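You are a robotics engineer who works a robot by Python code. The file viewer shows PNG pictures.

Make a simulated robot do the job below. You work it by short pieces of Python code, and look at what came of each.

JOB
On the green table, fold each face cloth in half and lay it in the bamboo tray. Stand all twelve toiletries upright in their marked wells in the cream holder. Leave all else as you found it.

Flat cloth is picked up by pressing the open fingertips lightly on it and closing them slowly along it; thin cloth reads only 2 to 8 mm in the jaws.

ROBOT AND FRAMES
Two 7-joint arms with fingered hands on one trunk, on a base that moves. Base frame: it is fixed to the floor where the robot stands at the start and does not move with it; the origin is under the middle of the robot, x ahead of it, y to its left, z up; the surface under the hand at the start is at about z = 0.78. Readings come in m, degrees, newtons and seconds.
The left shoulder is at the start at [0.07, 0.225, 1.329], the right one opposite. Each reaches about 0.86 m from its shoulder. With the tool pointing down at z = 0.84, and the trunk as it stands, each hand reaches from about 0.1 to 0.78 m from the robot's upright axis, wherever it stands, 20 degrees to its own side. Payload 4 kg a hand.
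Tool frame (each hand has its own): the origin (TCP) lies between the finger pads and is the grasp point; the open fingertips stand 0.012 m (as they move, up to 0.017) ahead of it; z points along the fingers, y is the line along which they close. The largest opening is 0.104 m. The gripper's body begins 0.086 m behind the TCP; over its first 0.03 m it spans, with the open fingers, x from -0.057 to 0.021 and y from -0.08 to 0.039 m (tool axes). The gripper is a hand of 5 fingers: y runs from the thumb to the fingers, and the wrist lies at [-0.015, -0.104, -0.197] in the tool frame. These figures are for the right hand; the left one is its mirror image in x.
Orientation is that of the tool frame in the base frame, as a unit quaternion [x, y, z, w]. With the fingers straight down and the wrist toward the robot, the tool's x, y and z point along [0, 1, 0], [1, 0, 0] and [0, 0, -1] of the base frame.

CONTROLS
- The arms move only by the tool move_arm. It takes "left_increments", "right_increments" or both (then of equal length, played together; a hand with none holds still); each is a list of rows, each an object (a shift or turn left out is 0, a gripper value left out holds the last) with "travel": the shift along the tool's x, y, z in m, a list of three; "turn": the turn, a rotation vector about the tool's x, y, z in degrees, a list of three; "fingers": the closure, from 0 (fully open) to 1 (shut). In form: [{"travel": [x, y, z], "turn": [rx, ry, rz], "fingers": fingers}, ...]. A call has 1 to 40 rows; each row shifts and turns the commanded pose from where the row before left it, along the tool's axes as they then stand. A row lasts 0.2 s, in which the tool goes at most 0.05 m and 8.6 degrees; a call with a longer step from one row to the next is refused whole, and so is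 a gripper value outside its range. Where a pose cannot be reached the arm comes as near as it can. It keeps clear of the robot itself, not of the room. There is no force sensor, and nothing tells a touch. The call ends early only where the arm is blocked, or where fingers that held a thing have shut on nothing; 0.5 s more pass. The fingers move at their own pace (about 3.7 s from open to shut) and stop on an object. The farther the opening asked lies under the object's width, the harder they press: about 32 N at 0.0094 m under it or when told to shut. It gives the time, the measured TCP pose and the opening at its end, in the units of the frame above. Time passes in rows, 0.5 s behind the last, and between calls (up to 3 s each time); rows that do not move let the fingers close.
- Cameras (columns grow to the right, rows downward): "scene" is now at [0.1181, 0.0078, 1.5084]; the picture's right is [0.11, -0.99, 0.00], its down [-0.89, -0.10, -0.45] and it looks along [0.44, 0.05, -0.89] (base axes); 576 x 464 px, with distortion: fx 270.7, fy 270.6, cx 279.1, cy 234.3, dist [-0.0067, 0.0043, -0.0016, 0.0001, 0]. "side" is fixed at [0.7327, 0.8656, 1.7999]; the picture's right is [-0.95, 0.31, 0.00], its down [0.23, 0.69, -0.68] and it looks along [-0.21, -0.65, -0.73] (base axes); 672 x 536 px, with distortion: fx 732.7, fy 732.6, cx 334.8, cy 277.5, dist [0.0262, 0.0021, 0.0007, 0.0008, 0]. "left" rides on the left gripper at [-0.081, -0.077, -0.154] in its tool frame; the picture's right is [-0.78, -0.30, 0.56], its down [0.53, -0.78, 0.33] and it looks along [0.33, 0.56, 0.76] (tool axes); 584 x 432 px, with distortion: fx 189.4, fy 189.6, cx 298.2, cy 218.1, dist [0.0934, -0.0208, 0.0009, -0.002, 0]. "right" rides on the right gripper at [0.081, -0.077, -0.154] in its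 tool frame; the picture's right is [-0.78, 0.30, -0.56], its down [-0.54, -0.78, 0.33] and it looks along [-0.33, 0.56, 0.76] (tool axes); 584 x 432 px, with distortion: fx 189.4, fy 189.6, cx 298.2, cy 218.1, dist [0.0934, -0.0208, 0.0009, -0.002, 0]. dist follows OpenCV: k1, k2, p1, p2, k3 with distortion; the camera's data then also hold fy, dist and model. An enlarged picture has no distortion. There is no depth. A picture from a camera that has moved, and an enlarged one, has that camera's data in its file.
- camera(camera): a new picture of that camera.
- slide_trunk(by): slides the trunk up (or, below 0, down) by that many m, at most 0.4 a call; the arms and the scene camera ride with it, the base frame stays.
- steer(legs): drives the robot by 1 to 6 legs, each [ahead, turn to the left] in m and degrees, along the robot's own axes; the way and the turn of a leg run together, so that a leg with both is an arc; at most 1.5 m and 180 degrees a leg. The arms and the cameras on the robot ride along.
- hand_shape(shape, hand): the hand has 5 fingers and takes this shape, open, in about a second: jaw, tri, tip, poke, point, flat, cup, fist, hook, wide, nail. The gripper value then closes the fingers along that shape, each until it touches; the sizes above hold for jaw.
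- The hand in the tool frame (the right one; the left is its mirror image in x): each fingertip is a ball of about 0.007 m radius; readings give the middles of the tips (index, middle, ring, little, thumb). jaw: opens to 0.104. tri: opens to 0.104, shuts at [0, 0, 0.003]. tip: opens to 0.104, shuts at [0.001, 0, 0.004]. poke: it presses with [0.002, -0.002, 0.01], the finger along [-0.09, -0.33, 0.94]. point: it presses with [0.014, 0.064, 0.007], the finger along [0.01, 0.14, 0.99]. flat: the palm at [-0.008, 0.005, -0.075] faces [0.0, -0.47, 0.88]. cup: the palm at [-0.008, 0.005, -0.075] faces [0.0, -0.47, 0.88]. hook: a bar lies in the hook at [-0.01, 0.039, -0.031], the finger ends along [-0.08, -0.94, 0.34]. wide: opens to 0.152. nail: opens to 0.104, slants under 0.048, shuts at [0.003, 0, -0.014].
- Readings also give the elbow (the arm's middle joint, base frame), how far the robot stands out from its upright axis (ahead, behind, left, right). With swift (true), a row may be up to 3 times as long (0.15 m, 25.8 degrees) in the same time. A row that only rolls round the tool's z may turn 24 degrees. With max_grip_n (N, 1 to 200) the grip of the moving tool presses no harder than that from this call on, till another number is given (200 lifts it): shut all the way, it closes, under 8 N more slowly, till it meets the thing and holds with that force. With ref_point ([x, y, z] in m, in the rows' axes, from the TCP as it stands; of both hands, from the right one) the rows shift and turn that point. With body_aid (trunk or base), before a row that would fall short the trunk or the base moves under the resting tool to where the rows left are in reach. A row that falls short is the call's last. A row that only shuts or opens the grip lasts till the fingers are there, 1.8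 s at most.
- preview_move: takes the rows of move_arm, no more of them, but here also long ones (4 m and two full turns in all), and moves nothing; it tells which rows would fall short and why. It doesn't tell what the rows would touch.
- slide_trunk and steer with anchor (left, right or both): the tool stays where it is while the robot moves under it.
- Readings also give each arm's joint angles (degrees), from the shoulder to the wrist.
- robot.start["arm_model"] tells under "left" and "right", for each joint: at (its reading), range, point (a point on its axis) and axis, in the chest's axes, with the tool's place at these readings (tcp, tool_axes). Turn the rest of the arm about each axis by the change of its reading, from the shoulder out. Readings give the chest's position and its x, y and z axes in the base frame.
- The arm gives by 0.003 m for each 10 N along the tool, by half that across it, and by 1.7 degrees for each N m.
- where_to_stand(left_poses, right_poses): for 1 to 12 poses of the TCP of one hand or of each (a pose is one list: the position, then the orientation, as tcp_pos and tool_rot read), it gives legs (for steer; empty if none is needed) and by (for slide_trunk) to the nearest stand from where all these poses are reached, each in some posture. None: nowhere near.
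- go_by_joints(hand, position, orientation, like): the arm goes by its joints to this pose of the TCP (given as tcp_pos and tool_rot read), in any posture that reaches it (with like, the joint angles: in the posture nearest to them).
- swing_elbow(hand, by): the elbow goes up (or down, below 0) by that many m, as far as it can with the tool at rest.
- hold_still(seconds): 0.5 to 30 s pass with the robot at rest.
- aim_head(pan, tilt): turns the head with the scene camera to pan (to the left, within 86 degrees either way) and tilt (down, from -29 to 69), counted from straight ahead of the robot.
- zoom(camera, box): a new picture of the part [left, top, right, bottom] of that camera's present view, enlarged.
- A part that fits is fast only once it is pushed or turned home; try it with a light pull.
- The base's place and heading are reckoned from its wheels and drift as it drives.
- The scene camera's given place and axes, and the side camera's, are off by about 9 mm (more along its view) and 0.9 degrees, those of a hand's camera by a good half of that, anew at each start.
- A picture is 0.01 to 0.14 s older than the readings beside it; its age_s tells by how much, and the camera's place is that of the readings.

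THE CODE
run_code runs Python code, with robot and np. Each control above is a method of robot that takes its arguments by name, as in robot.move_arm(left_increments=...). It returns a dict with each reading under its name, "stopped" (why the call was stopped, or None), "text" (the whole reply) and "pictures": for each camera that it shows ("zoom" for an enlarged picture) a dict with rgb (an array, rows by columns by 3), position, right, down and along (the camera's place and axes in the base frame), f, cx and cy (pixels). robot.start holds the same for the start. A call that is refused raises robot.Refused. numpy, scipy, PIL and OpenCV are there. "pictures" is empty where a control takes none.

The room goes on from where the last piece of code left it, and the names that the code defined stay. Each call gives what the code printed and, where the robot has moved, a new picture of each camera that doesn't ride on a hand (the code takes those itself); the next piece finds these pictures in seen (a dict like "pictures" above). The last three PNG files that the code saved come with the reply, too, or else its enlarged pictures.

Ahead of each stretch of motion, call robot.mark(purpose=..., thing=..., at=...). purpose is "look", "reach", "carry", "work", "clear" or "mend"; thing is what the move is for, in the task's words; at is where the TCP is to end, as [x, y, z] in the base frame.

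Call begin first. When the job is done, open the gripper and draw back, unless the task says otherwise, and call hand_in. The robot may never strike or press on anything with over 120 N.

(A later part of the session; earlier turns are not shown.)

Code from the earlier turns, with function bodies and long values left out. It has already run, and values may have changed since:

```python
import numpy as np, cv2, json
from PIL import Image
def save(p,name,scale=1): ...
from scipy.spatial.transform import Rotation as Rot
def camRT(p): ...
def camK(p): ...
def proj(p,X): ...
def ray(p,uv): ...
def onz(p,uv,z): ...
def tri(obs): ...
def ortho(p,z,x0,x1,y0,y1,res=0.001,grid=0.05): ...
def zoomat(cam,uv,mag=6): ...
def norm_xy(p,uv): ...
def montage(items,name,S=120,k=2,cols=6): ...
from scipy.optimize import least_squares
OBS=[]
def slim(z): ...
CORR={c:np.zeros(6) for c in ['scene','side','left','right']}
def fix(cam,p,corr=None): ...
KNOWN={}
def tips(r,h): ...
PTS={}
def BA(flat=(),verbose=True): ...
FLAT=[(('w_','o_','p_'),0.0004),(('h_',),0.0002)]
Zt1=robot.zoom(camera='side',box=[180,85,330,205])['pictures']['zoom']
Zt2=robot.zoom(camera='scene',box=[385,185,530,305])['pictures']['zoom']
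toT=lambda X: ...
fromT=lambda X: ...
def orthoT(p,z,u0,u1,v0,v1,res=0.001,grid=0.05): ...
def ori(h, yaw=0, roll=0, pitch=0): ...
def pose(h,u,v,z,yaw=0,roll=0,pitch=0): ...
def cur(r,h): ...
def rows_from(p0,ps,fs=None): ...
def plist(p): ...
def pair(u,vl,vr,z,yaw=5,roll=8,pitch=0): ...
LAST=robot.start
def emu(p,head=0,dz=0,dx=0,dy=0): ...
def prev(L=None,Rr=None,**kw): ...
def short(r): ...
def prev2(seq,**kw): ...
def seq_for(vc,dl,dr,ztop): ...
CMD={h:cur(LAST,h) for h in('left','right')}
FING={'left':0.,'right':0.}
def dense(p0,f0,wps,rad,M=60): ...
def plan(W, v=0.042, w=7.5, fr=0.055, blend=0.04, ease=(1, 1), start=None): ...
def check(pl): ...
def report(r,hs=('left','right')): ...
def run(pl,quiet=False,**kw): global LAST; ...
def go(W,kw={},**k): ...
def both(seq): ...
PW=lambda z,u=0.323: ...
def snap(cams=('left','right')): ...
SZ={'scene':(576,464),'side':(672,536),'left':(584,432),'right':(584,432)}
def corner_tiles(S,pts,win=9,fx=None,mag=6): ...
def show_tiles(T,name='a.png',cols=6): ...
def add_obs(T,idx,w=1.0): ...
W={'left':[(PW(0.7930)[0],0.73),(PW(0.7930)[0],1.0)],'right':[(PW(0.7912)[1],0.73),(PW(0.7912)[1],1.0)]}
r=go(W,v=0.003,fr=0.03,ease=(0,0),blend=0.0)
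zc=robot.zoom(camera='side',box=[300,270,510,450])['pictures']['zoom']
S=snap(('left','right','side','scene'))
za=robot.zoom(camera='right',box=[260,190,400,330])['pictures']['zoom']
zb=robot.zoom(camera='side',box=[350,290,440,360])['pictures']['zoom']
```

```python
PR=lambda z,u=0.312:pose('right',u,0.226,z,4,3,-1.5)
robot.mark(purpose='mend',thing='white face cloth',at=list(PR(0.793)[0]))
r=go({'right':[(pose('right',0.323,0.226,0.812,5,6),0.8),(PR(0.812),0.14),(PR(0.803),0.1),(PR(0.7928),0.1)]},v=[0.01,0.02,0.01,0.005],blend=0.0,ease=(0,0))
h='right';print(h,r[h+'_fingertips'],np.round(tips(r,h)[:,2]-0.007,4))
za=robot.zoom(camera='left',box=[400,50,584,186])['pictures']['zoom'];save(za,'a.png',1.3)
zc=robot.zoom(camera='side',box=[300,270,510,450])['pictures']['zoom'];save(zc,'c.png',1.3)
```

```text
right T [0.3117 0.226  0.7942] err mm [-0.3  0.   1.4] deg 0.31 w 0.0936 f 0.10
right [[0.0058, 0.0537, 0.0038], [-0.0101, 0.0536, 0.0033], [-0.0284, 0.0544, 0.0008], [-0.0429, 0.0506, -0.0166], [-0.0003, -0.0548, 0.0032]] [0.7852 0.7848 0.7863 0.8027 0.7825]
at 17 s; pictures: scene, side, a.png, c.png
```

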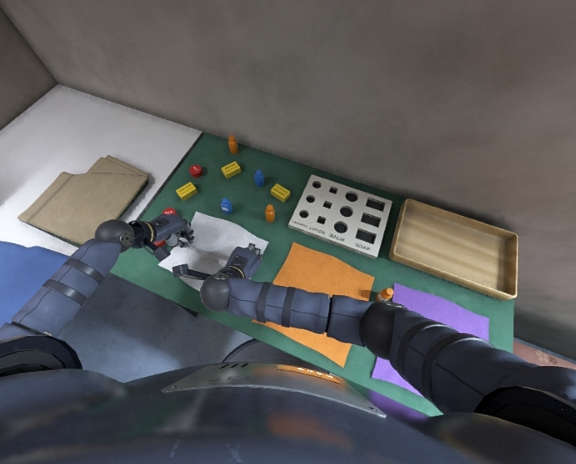

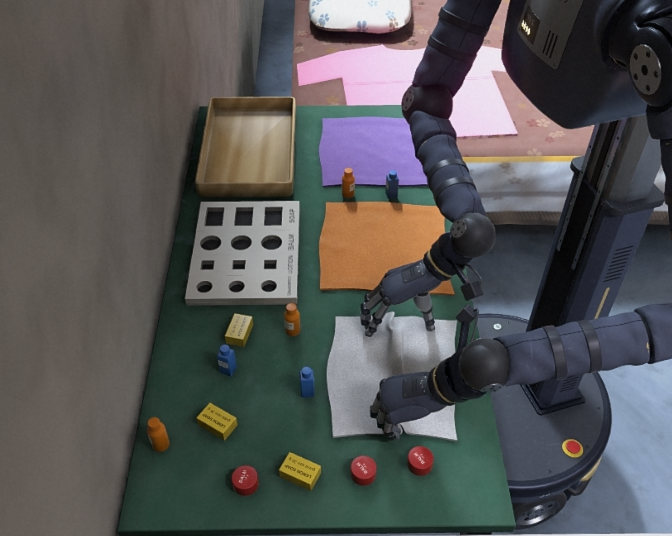

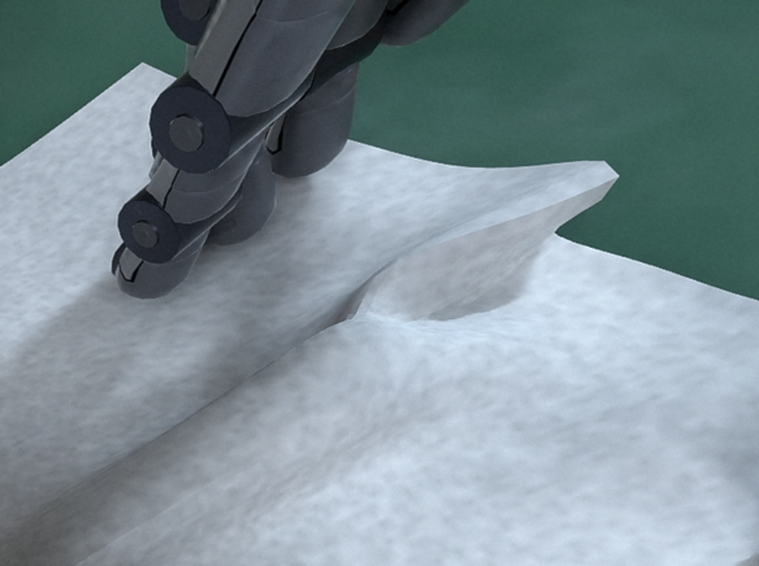

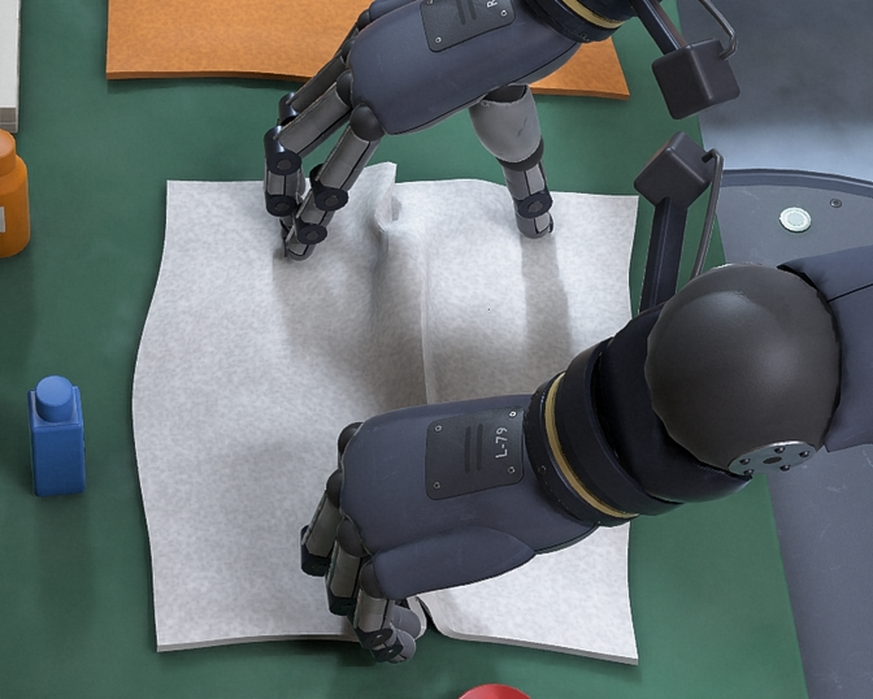

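```python
robot.mark(purpose='work',thing='white face cloth',at=list(PR(0.7925)[0]))
r=go({'right':[(PR(0.7925),0.14),(PR(0.7925),0.7)]},v=0.003,fr=0.035,blend=0.0,ease=(0,0))
h='right';print(h,r[h+'_fingertips'],np.round(tips(r,h)[:,2]-0.007,4))
za=robot.zoom(camera='left',box=[400,50,584,186])['pictures']['zoom'];save(za,'a.png',1.3)
zc=robot.zoom(camera='side',box=[300,270,510,450])['pictures']['zoom'];save(zc,'c.png',1.3)
```

```text
right T [0.3121 0.2257 0.7932] err mm [ 0.1 -0.3  0.7] deg 0.42 w 0.0256 f 0.70
right [[0.0061, 0.0166, 0.0035], [-0.011, 0.0218, 0.004], [-0.0274, 0.0172, 0.0015], [-0.0434, 0.0184, -0.012], [0.0012, -0.0108, 0.0012]] [0.7836 0.7824 0.7839 0.7966 0.7847]
at 27 s; pictures: scene, side, a.png, c.png
```

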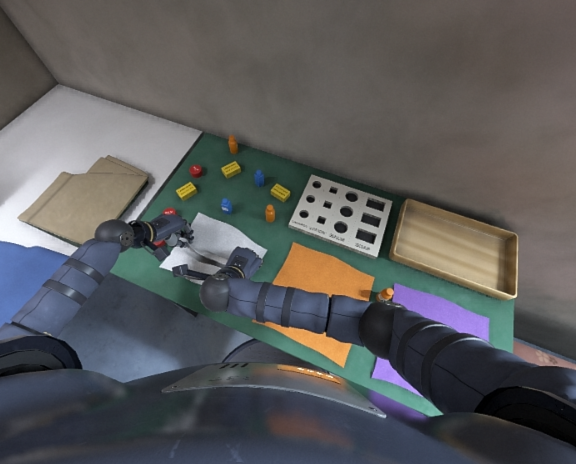

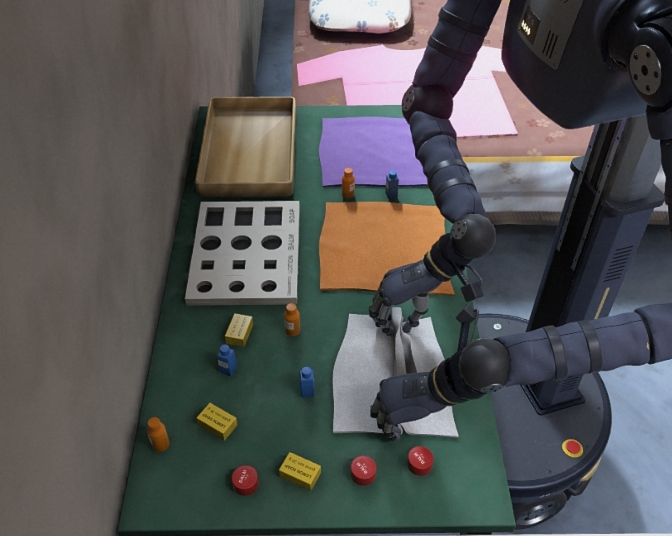

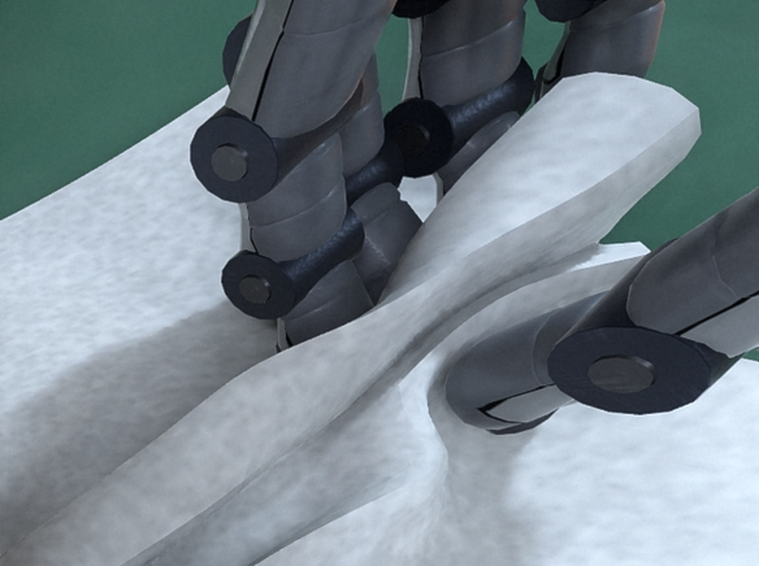

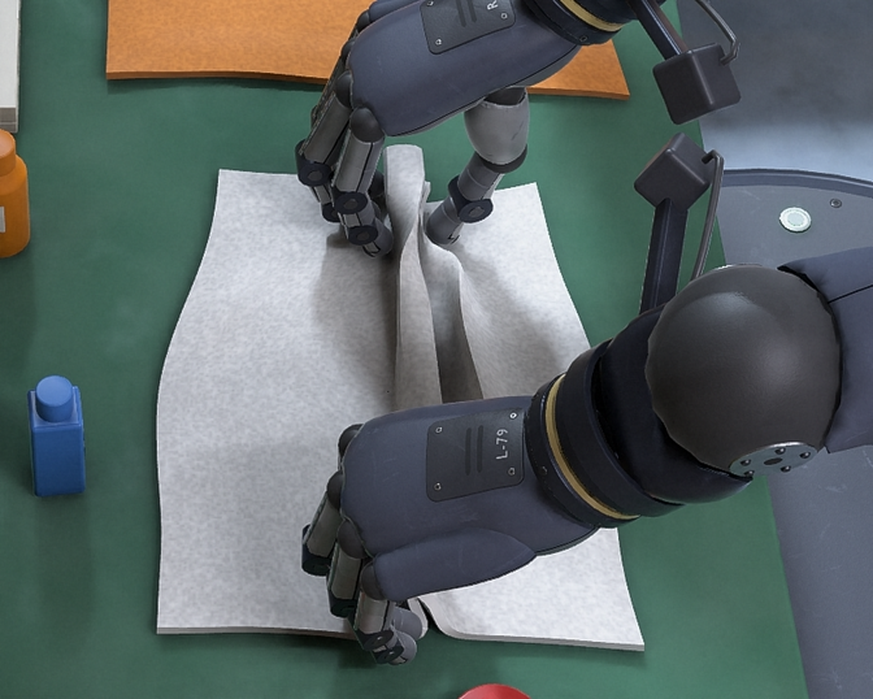

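```python
A=fix('left',za);C=fix('side',zc)
for n,pa,pc in [('apexfar',(595,72),(388,146)),('apexnear',(690,100),(421,147)),('small',(641,243),(430,183))]:
    X,e=tri([(A,np.array(pa)/1.3),(C,np.array(pc)/1.3)]);print(n,np.round(toT(X),4),np.round(e,4))
print(np.round(toT(onz(C,np.array([(219,170),(537,183),(158,627),(643,644)])/1.3,0.7853)),4))
S=snap(('left','right','side','scene'))
zb=robot.zoom(camera='side',box=[360,290,450,400])['pictures']['zoom'];save(zb,'b.png',1.3)
save(S['right'],'r.png',1.6);save(S['left'],'l.png',1.6)
```

```text
apexfar [0.3243 0.2019 0.8198] [0.0004 0.0004]
apexnear [0.3097 0.2056 0.8232] [0.0005 0.0005]
small [0.3044 0.2095 0.8038] [0.0006 0.0006]
[[0.4005 0.1857 0.7853]
 [0.252  0.1952 0.7853]
 [0.4316 0.4311 0.7853]
 [0.2335 0.4412 0.7853]]
at 27 s; pictures: b.png, r.png, l.png
```

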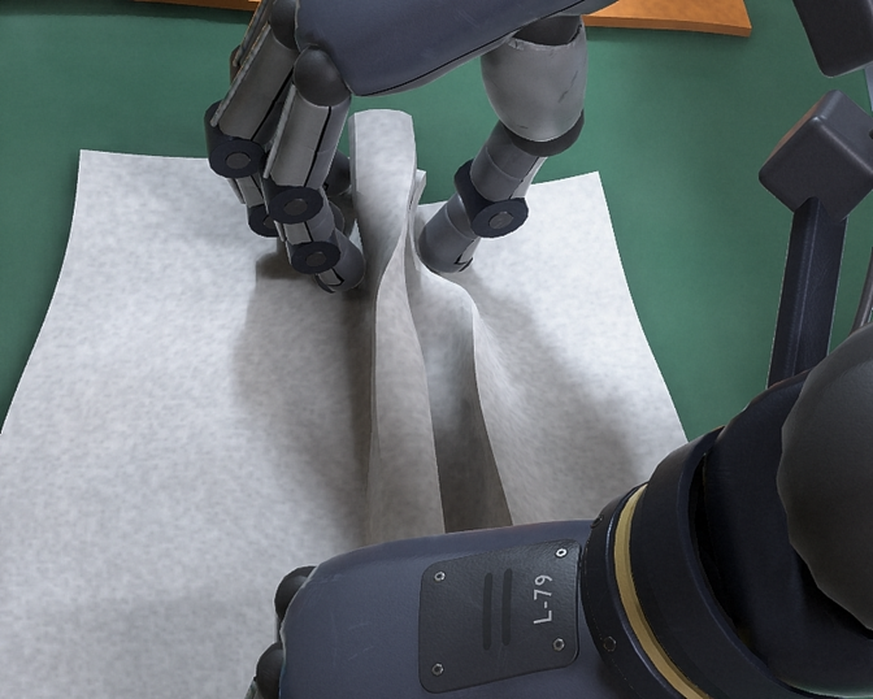

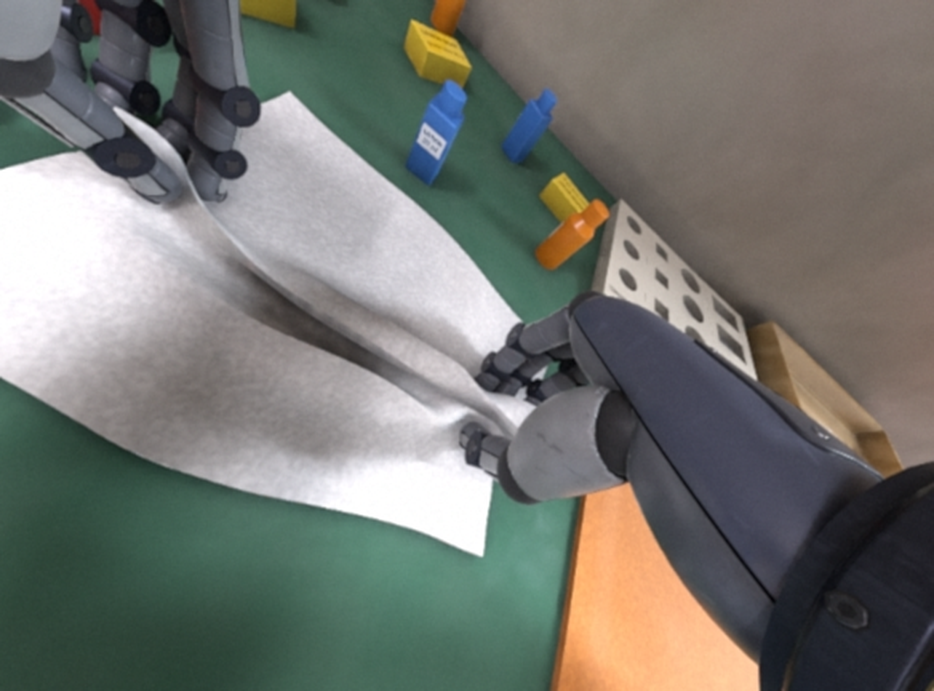

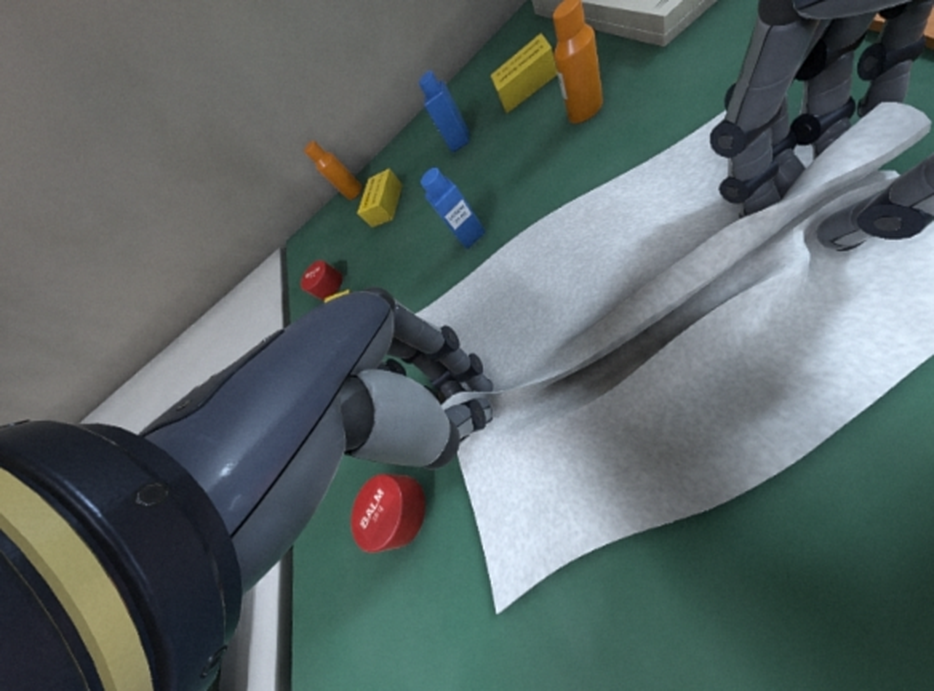

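```python
def onu(p,uv,u):
    t,D=ray(p,uv);t=toT(t);D=toT(D);return t+D*((u-t[0])/D[:,0])[:,None]
def onv(p,uv,v):
    t,D=ray(p,uv);t=toT(t);D=toT(D);return t+D*((v-t[1])/D[:,1])[:,None]
B=fix('side',zb)
# near-top crease of the tall pleat
pa=np.array([(690,110),(560,195),(470,255),(380,305),(250,370),(130,450)])/1.3
for u in(0.310,0.314,0.318): print(u,np.round(onu(A,pa,u)[:,1:],3).tolist())
pb=np.array([(413,120),(412,180),(400,235),(380,290),(374,340),(372,450)])/1.3
for z in(0.81,0.82): print(z,np.round(toT(onz(B,pb,z))[:,:2],3).tolist())
print(np.round(toT(tips(LAST,'right')),4))
```

```text
0.31 [[0.204, 0.82], [0.222, 0.821], [0.235, 0.821], [0.249, 0.823], [0.27, 0.829], [0.288, 0.829]]
0.314 [[0.196, 0.813], [0.215, 0.813], [0.228, 0.813], [0.243, 0.816], [0.265, 0.822], [0.285, 0.822]]
0.318 [[0.188, 0.805], [0.208, 0.805], [0.222, 0.806], [0.237, 0.809], [0.261, 0.815], [0.282, 0.815]]
0.81 [[0.307, 0.196], [0.309, 0.218], [0.314, 0.238], [0.321, 0.257], [0.324, 0.274], [0.327, 0.311]]
0.82 [[0.309, 0.205], [0.31, 0.227], [0.315, 0.246], [0.322, 0.265], [0.325, 0.282], [0.328, 0.319]]
[[0.3283 0.2332 0.7906]
 [0.3348 0.2166 0.7894]
 [0.3314 0.1998 0.7909]
 [0.3334 0.1832 0.8036]
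 [0.3013 0.2262 0.7917]]
at 27 s; pictures: none, as the robot has not moved
```

```python
r=go({'right':[(PR(0.8115,0.313),0.66),(PR(0.8115,0.313),0.85),(PR(0.810,0.313),1.0)]},v=0.008,fr=0.05,blend=0.0,ease=(0,0))
h='right';print(h,r[h+'_fingertips'],np.round(tips(r,h)[:,2]-0.007,4))
za=robot.zoom(camera='left',box=[400,30,584,166])['pictures']['zoom'];save(za,'a.png',1.3)
zb=robot.zoom(camera='side',box=[360,280,450,390])['pictures']['zoom'];save(zb,'b.png',1.3)
```

```text
right T [0.3135 0.2261 0.8095] err mm [ 0.5  0.1 -0.5] deg 0.39 w 0.0056 f 1.00
right [[0.0072, 0.0113, 0.004], [-0.0099, 0.0092, 0.0034], [-0.0272, 0.0064, 0.0016], [-0.0423, 0.0076, -0.0127], [0.0011, -0.0017, -0.0005]] [0.7992 0.7989 0.7997 0.8133 0.803 ]
at 31 s; pictures: scene, side, a.png, b.png
```

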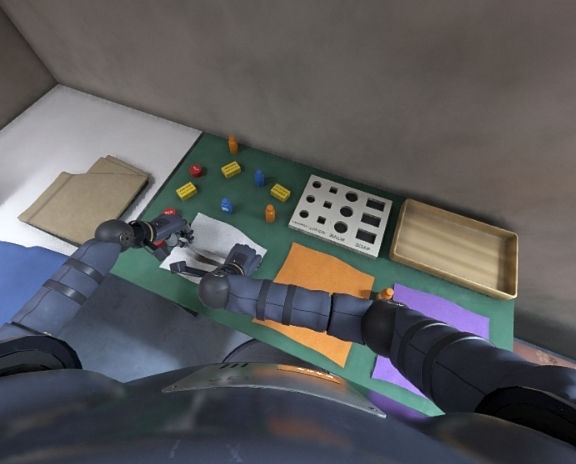

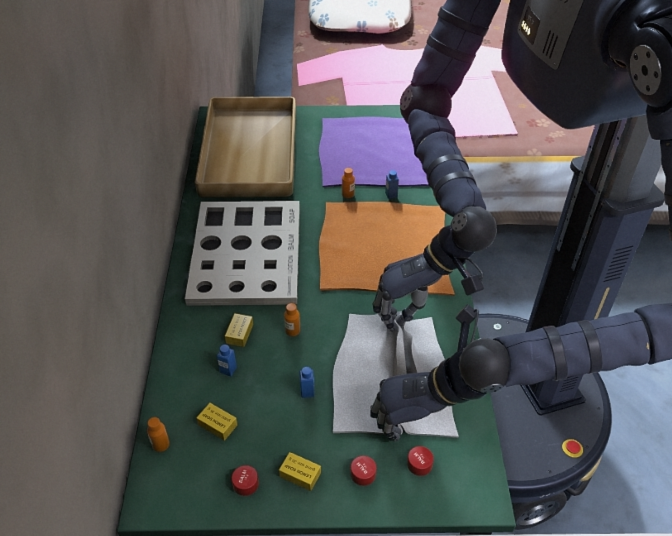

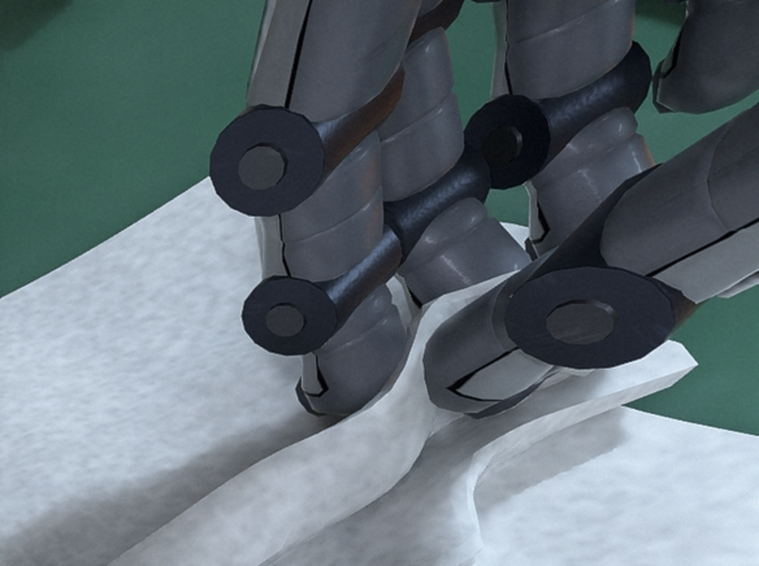

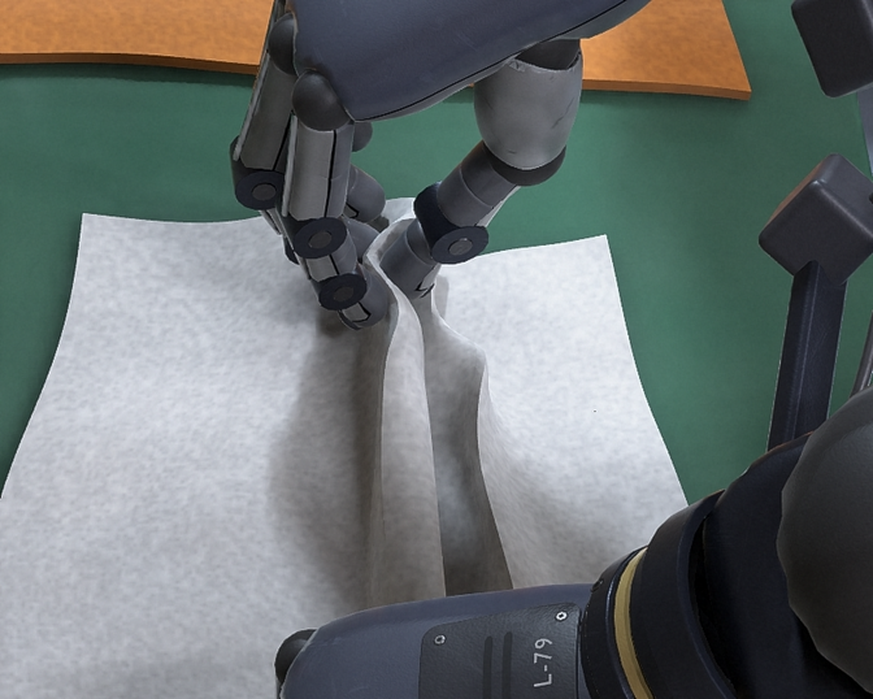

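```python
robot.mark(purpose='work',thing='white face cloth',at=list(fromT([0.33,0.41,0.94])))
W={'left':[(pose('left',0.322,0.409,0.84,-5,6),None),(pose('left',0.33,0.41,0.94,-5,6),None)],'right':[(pose('right',0.318,0.225,0.845,4,4,-1),None),(pose('right',0.33,0.224,0.945,5,6),None)]}
r=go(W,v=[0.014,0.022])
S=snap();save(S['left'],'l.png',1.4);save(S['right'],'r.png',1.4)
zc=robot.zoom(camera='side',box=[300,230,530,450])['pictures']['zoom'];save(zc,'c.png',1.3)
```

```text
left T [0.3305 0.4097 0.9406] err mm [ 0.5 -0.3  0.6] deg 0.12 w 0.004 f 1.00
right T [0.3299 0.2245 0.9451] err mm [-0.1  0.5  0.1] deg 0.38 w 0.0024 f 1.00
at 34 s; pictures: scene, side, l.png, r.png, c.png
```

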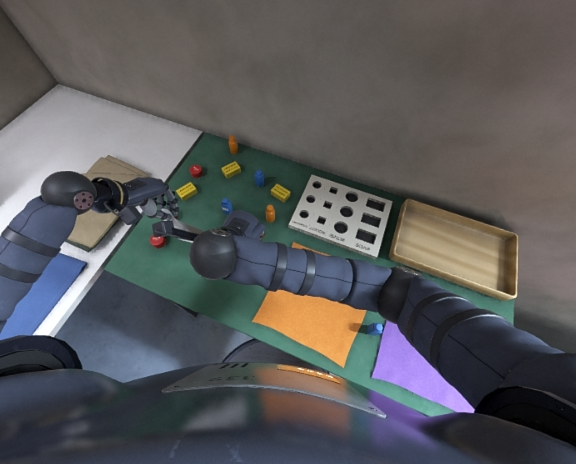

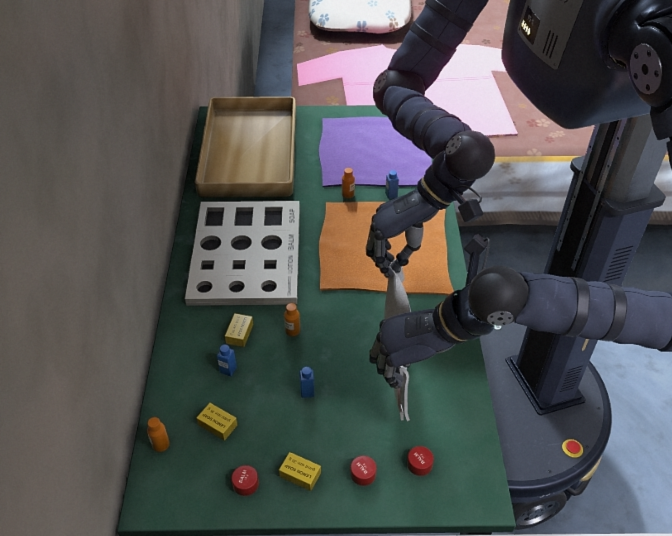

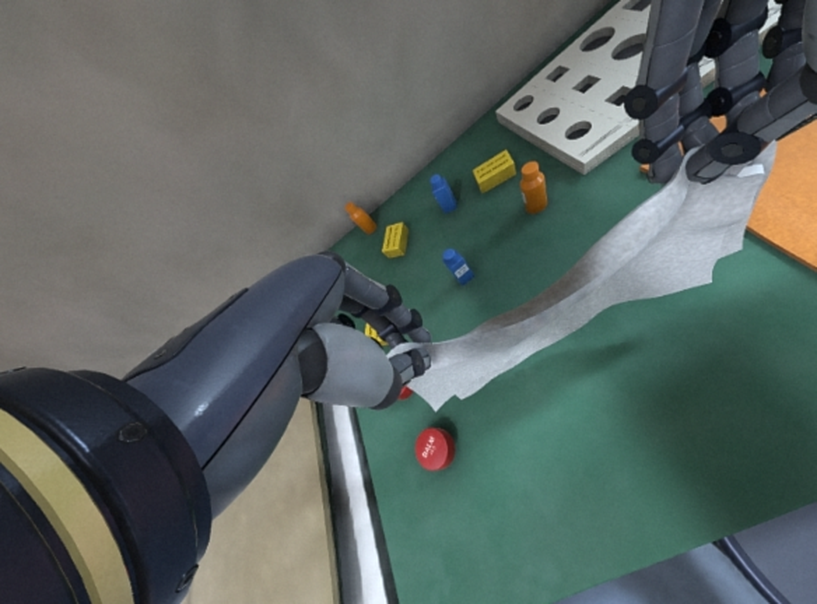

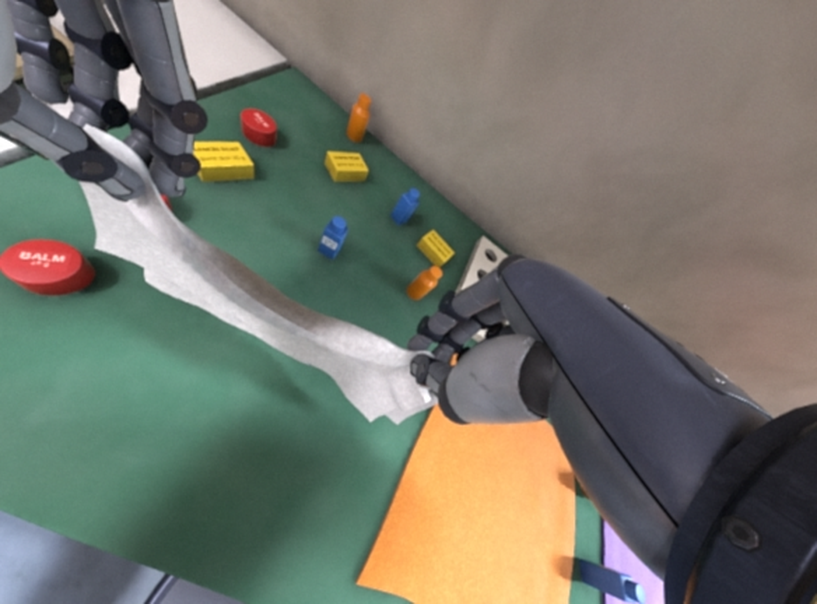

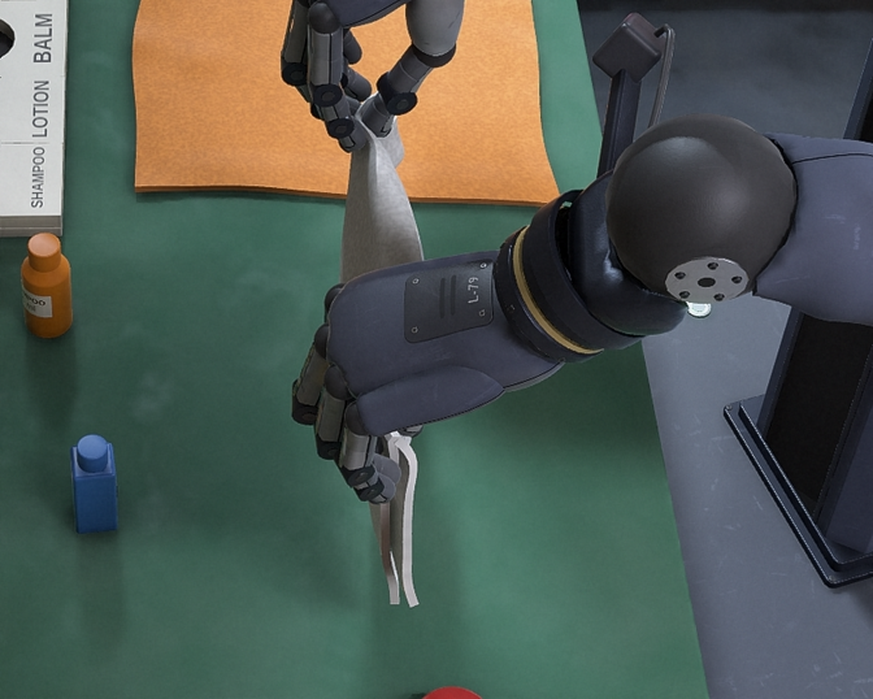

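```python
a=fix('side',Zt1);b=fix('scene',Zt2)
for n,(pa,pb) in dict(fr=((203,84),(779,282)),fl=((96,664),(142,72)),nr=((776,78),(774,652))).items():
    X,e=tri([(a,np.array(pa)/1.5),(b,np.array(pb)/1.5)]);print(n,np.round(toT(X),4),np.round(e,4))
Cz=fix('side',zc);Lz=fix('left',S['left']);Rz=fix('right',S['right'])
print(np.round(onv(Cz,np.array([(394,604),(413,606)])/1.3,0.44),3))
for pl_,pr_ in [((437,411),(95,248)),((462,398),(145,278)),((712,283),(370,422)),((741,250),(396,423))]:
    X,e=tri([(Lz,np.array(pl_)/1.4),(Rz,np.array(pr_)/1.4)]);print(np.round(toT(X),3),np.round(e,4))
def lay_seq(dl,dr,pit,tc=-0.307):
    return [pair(0.5,tc+dl+0.1,tc-dr+0.1,0.99,5,6,0),pair(0.62,tc+dl,tc-dr,0.97,5,6,pit),pair(0.685,tc+dl,tc-dr,0.92,5,6,pit),pair(0.66,tc+dl,tc-dr,0.89,5,6,pit),pair(0.575,tc+dl,tc-dr,0.805,5,6,pit),pair(0.575,tc+dl,tc-dr,0.88,5,6,pit)]
for head in(-28,-31,-34):
  for pit in(-8,-15):
    print(head,pit,prev2(lay_seq(0.093,0.093,pit),head=head,dz=0))
  print(head,'O',prev2(seq_for(0.009,0.105,0.065,0.99)[:6],head=head,dz=0))
  print(head,'P',prev2(seq_for(-0.298,0.07,0.1,0.95)[:6],head=head,dz=0))
```

```text
fr [ 0.7172 -0.4675  0.8198] [0.0007 0.0007]
fl [ 0.7172 -0.1468  0.8185] [0.0005 0.0005]
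nr [ 0.5134 -0.4667  0.8222] [0.0014 0.0014]
[[0.326 0.44  0.831]
 [0.317 0.44  0.829]]
[0.314 0.446 0.849] [0.001 0.001]
[0.319 0.424 0.827] [0.0012 0.0012]
[0.304 0.204 0.823] [0.0015 0.0015]
[0.311 0.186 0.844] [0.0019 0.0019]
-28 -8 every row is in reach
-28 -15 every row is in reach
-28 O every row is in reach
-28 P every row is in reach
-31 -8 every row is in reach
-31 -15 every row is in reach
-31 O every row is in reach
-31 P every row is in reach
-34 -8 every row is in reach
-34 -15 every row is in reach
-34 O every row is in reach
-34 P every row is in reach
at 35 s; pictures: scene, side
```

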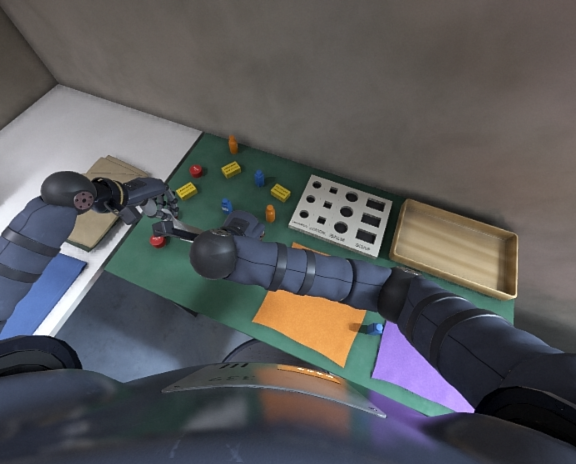

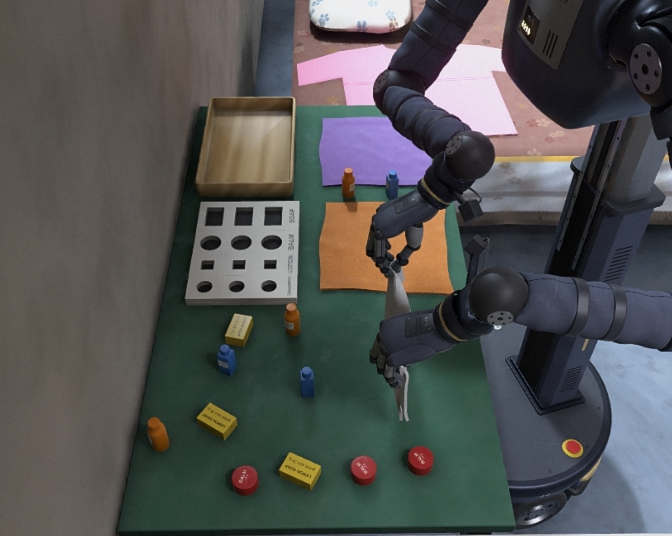

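```python
robot.mark(purpose='carry',thing='white face cloth',at=list(fromT([0.575,-0.214,0.81])))
r=go({'left':[(pose('left',0.375,0.38,0.995,-5,6),None)],'right':[(pose('right',0.375,0.194,1.0,5,6),None)]},v=0.03)
r=robot.steer(legs=[[0,-29]]);LAST=r;print(r['text'])
for h in('left','right'): CMD[h]=cur(r,h)
report(r)
```

```text
left T [0.3753 0.3799 0.9949] err mm [ 0.3 -0.1 -0.1] deg 0.27 w 0.004 f 1.00
right T [0.3751 0.1942 1.    ] err mm [0.1 0.2 0. ] deg 0.38 w 0.0024 f 1.00
time: 38.3
left_tcp_pos: [0.534, -0.0006, 0.9947]
left_tool_rot: [0.94, 0.337, -0.048, 0.017]
left_gripper_width: 0.0024
left_shape: jaw
left_fingertips: [[-0.0059, 0.0107, 0.0051], [0.0126, 0.0106, 0.0032], [0.0281, 0.0044, -0.0002], [0.0429, 0.0066, -0.0117], [-0.0019, -0.0039, 0.0014]]
left_joint angles: [7.7, 43.1, -10.1, 118.8, 48.9, -73.7, 7.8]
left_elbow: [0.319, 0.338, 1.091]
right_tcp_pos: [0.4016, -0.1308, 0.9994]
right_tool_rot: [0.907, 0.418, 0.048, -0.022]
right_gripper_width: 0.0024
right_shape: jaw
right_fingertips: [[0.006, 0.0113, 0.004], [-0.0118, 0.0088, 0.0031], [-0.0266, 0.0029, 0.0004], [-0.0439, 0.0049, -0.0117], [-0.0013, -0.0028, -0.0001]]
right_joint angles: [40.0, 3.8, -72.7, 111.3, 3.0, -111.1, 87.2]
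right_elbow: [0.146, -0.336, 1.08]
trunk travel left (down, up): [-0.824, 0.116]
robot x, y, heading: [0.0, 0.0027, -28.0]
stands out: [0.53, 0.27, 0.53, 0.31]
chest position: [0.0004, 0.0009, 1.3291]
chest axes: [[0.8823, -0.4707, 0.0], [0.4707, 0.8823, -0.0008], [0.0004, 0.0007, 1.0]]
head pan, tilt: [6.4, 63.4]
left T [0.5095 0.1598 0.9947] err mm [0. 0. 0.] deg 0.00 w 0.0024 f 1.00
right T [ 0.4223 -0.0042  0.9994] err mm [0. 0. 0.] deg 0.00 w 0.0024 f 1.00
at 38 s; pictures: scene, side
```

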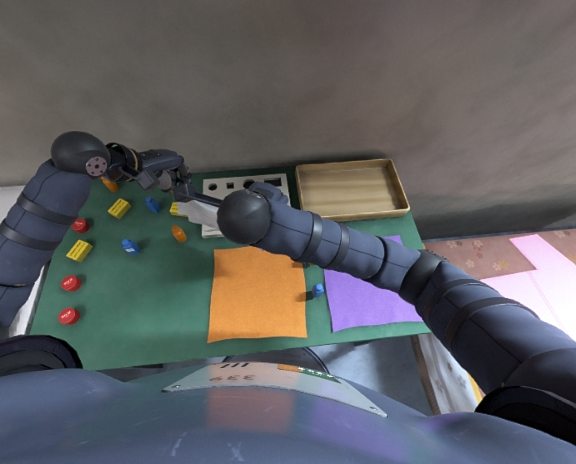

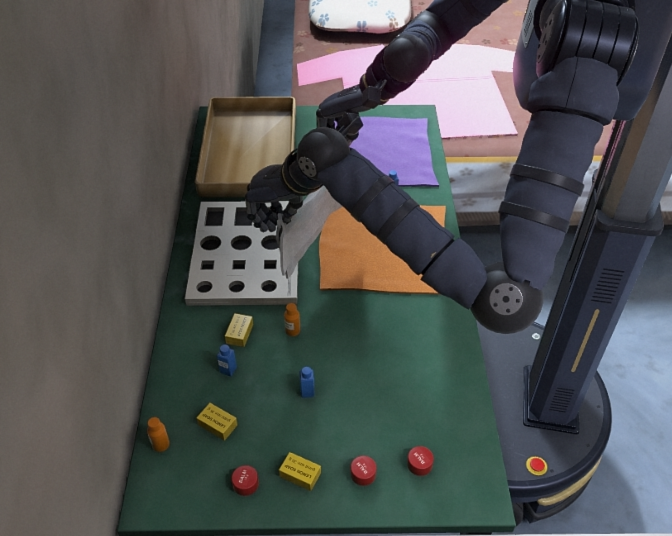

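```python
EP=1;ODO=np.zeros(3)   # odometry -> world: Rz(th)*X+[dx,dy]
def odo(o=None):
    o=ODO if o is None else o
    return Rot.from_euler('z',o[2]),np.array([o[0],o[1],0])
def zoomat(cam,uv,mag=6):
    W,H=SZ[cam];w,h=W/mag,H/mag
    l=min(max(uv[0]-w/2,0),W-w); t=min(max(uv[1]-h/2,0),H-h)
    return zbox(cam,[int(l),int(t),int(l+w),int(t+h)])
def zbox(cam,box):
    z=dict(robot.zoom(camera=cam,box=[int(x) for x in box])['pictures']['zoom']);z['ep']=EP;return z
def snap(cams=('left','right')):
    return {c:dict(robot.camera(camera=c)['pictures'][c],ep=EP) for c in cams}
def fix(cam,p,corr=None):
    c=CORR[cam] if corr is None else corr
    R,t=camRT(p)
    q=dict(p); R2=Rot.from_rotvec(c[3:]).as_matrix()@R; t2=t+R.T@c[:3]
    if cam!='side' and p.get('ep',0)==1:
        Q,d=odo();t2=Q.apply(t2)+d;R2=Q.apply(R2)
    q['position']=t2; q['right'],q['down'],q['along']=R2
    return q
def o2w(p): Q,d=odo();return (Q.apply(p[0])+d,Q*p[1])
def w2o(p): Q,d=odo();return (Q.inv().apply(p[0]-d),Q.inv()*p[1])
def pose(h,u,v,z,yaw=0,roll=0,pitch=0): return w2o((fromT([u,v,z]),ori(h,yaw,roll,pitch)))
def tips(r,h):
    p,R=o2w(cur(r,h));return p+R.apply(np.array(r[h+'_fingertips']))
def report(r,hs=('left','right')):
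    for h in hs:
        p,R=cur(r,h)
        print(h,'T',np.round(toT(o2w((p,R))[0]),4),'err mm',np.round(toT(p-CMD[h][0])*1000,1),'deg %.2f'%np.degrees((R.inv()*CMD[h][1]).magnitude()),'w',r[h+'_gripper_width'],'f %.2f'%FING[h])
    if r['stopped']: print('STOPPED',r['stopped'])
def BA(flat=(),verbose=True):
    global ODO
    cams=list(CORR);cnt={}
    for o in OBS: cnt[o[2]]=cnt.get(o[2],0)+1
    names=[n for n in cnt if n not in KNOWN and cnt[n]>=2]
    for n in names:
        if n not in PTS: PTS[n]=tri([(fix(o[0],o[1]),o[3]) for o in OBS if o[2]==n])[0]
    ob=[o for o in OBS if o[2] in names or o[2] in KNOWN]
    x0=np.concatenate([CORR[c] for c in cams]+[ODO]+[PTS[n] for n in names])
    Rs=np.array([camRT(o[1])[0] for o in ob]);ts=np.array([camRT(o[1])[1] for o in ob])
    ds=np.array([np.r_[norm_xy(o[1],[o[3]])[0],1] for o in ob]);ds/=np.linalg.norm(ds,axis=1,keepdims=True)
    ci=np.array([cams.index(o[0]) for o in ob]);mv=np.array([o[0]!='side' and o[1].get('ep',0)==1 for o in ob]);ww=np.array([o[4] for o in ob])
    kn=list(KNOWN);alln=names+kn;pi=np.array([alln.index(o[2]) for o in ob]);KP=np.array([KNOWN[n] for n in kn])
    kmv=np.array([n.startswith('tip1') for n in kn])
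    def res(x,det=False):
        C=x[:24].reshape(4,6);RC=Rot.from_rotvec(C[:,3:]).as_matrix();Q,d=odo(x[24:27]);Qm=Q.as_matrix()
        K2=KP.copy();K2[kmv]=K2[kmv]@Qm.T+d
        P=np.vstack([x[27:].reshape(-1,3),K2]);X=P[pi].copy();X[mv]=(X[mv]-d)@Qm
        Y=np.einsum('nij,nj->ni',RC[ci],np.einsum('nij,nj->ni',Rs,X-ts)-C[ci,:3])
        e=np.cross(Y,ds)
        if det: return np.linalg.norm(e,axis=1)*1000
        r=[(e/0.0004*ww[:,None]).ravel()]
        for i,c in enumerate(cams):
            s=1 if c in('scene','side') else 0.55
            r+=[C[i,:3]/(np.array([0.005,0.005,0.009])*s),C[i,3:]/(np.radians(0.55)*s)]
        r.append(x[24:27]/0.03)
        for grp,sg in flat:
            zs=np.array([P[i,2] for i,n in enumerate(names) if n[:2] in grp])
            if len(zs): r.append((zs-zs.mean())/sg)
        return np.concatenate(r)
    s=least_squares(res,x0,loss='soft_l1',f_scale=2,x_scale=0.001)
    for i,c in enumerate(cams): CORR[c]=s.x[6*i:6*i+6]
    ODO=s.x[24:27]
    for i,n in enumerate(names): PTS[n]=s.x[27+3*i:30+3*i]
    if verbose:
        for c in cams: print(c,np.round(CORR[c][:3]*1000,1),np.round(np.degrees(CORR[c][3:]),2))
        print('odo',np.round(ODO[:2]*1000,1),np.round(np.degrees(ODO[2]),3))
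        e=res(s.x,True);print('rms mm %.2f'%np.sqrt(np.mean(e**2)),[(o[0],o[2],round(float(x),1)) for o,x in zip(ob,e) if x>1.0])
    return s
S2=snap(('left','right','scene'))
live={n:X for n,X in PTS.items() if n[:2] in('o_','p_','h_')}
T2=corner_tiles(S2,live,win=16)
show_tiles(T2)
```

```text
at 39 s; pictures: a.png
```

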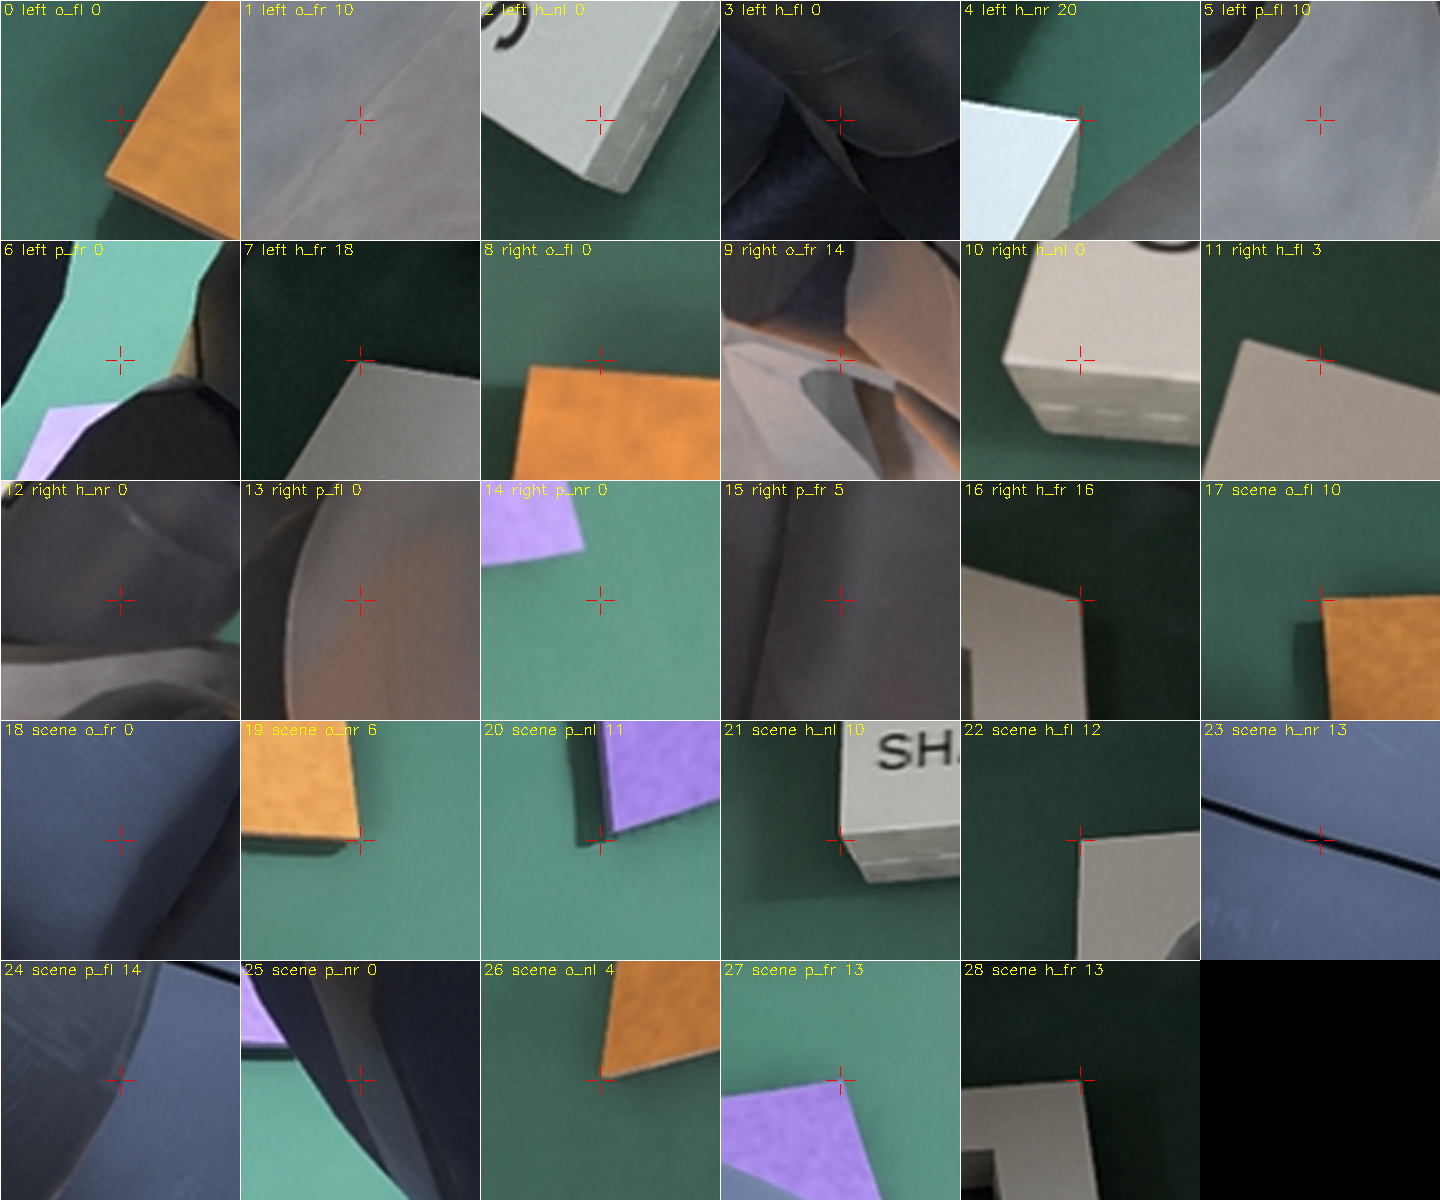

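```python
def nudge(T,i,dx,dy,win=5):
    c=T[i][3]+np.array([dx,dy])/3.
    g=cv2.cvtColor(T[i][2]['rgb'].astype(np.uint8),cv2.COLOR_RGB2GRAY)
    T[i][3]=cv2.cornerSubPix(g,np.array([[c]],np.float32),(win,win),(-1,-1),(3,40,0.01))[0,0].astype(float) if win else c
for i,d in {0:(-14,55),2:(-17,58),6:(-71,48),8:(-70,6),10:(-77,1),11:(-77,-21),14:(-15,-51),20:(12,-7)}.items(): nudge(T2,i,*d,win=4)
add_obs(T2,[0,2,4,6,7,8,10,11,14,16,17,19,20,21,22,26,27,28])
s=BA(FLAT)
for n in PTS: print(n,np.round(toT(PTS[n]),4))
report(LAST)
```

```text
scene [ 6.4 -8.   6.1] [-0.16 -1.11 -0.55]
side [-0.6 -0.4 -8.5] [-0.02 -0.15  0.05]
left [2.  1.6 0.6] [-0.24  0.09 -0.25]
right [-2.1 -1.8  8.1] [-0.35  0.71  0.47]
odo [-1.   0.6] -0.573
rms mm 0.40 [('scene', 'tip0left0', 1.0), ('side', 'tip0left4', 1.2), ('side', 'tip0right4', 1.1)]
w_fl [0.4441 0.4436 0.7862]
w_fr [0.4493 0.1944 0.7853]
w_nl [0.1919 0.441  0.786 ]
o_fl [0.4535 0.1252 0.7867]
o_fr [ 0.4412 -0.1229  0.7858]
o_nr [ 0.1898 -0.1082  0.7861]
p_nl [ 0.1958 -0.1757  0.7861]
h_nl [0.4956 0.1578 0.7989]
h_fl [0.7002 0.1583 0.7989]
h_nr [ 0.4964 -0.1118  0.7989]
w_nr [0.1972 0.1914 0.7858]
p_fl [ 0.4475 -0.177   0.7856]
p_nr [ 0.1965 -0.424   0.7859]
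o_nl [0.2016 0.1409 0.7856]
p_fr [ 0.4489 -0.4263  0.786 ]
h_fr [ 0.7012 -0.1112  0.7989]
left T [0.5099 0.1549 0.9947] err mm [0. 0. 0.] deg 0.00 w 0.0024 f 1.00
right T [ 0.4211 -0.0082  0.9994] err mm [0. 0. 0.] deg 0.00 w 0.0024 f 1.00
at 39 s; pictures: none, as the robot has not moved
```

```python
def duo(u,v,z,phi=0,dl=0.093,dr=0.093,pitch=0,yaw=5,roll=6,dzr=0.0):
    c,s=np.cos(np.radians(phi)),np.sin(np.radians(phi))
    return (pose('left',u-s*dl,v+c*dl,z,phi-yaw,roll,pitch),pose('right',u+s*dr,v-c*dr,z+dzr,phi+yaw,roll,pitch))
TV=-0.306
seq=[(duo(0.53,-0.10,0.995,-15,dzr=0.004,pitch=-3),None),(duo(0.60,-0.28,0.985,-2,dzr=0.003,pitch=-7),None),(duo(0.682,TV,0.955,0,dzr=0.002,pitch=-10),None),(duo(0.688,TV,0.92,0,dzr=0.002,pitch=-10),None)]
r=go(both(seq),v=[0.038,0.038,0.03,0.018],blend=[0.08,0.05,0.02])
S=snap();save(S['left'],'l.png',1.4);save(S['right'],'r.png',1.4)
zc=zbox('side',[150,40,350,220]);save(zc,'c.png',1.3)
```

```text
left T [ 0.6884 -0.2134  0.92  ] err mm [ 0.4 -0.4  0. ] deg 0.14 w 0.0024 f 1.00
right T [ 0.6877 -0.3994  0.922 ] err mm [-0.3 -0.4  0. ] deg 0.29 w 0.0024 f 1.00
at 44 s; pictures: scene, side, l.png, r.png, c.png
```

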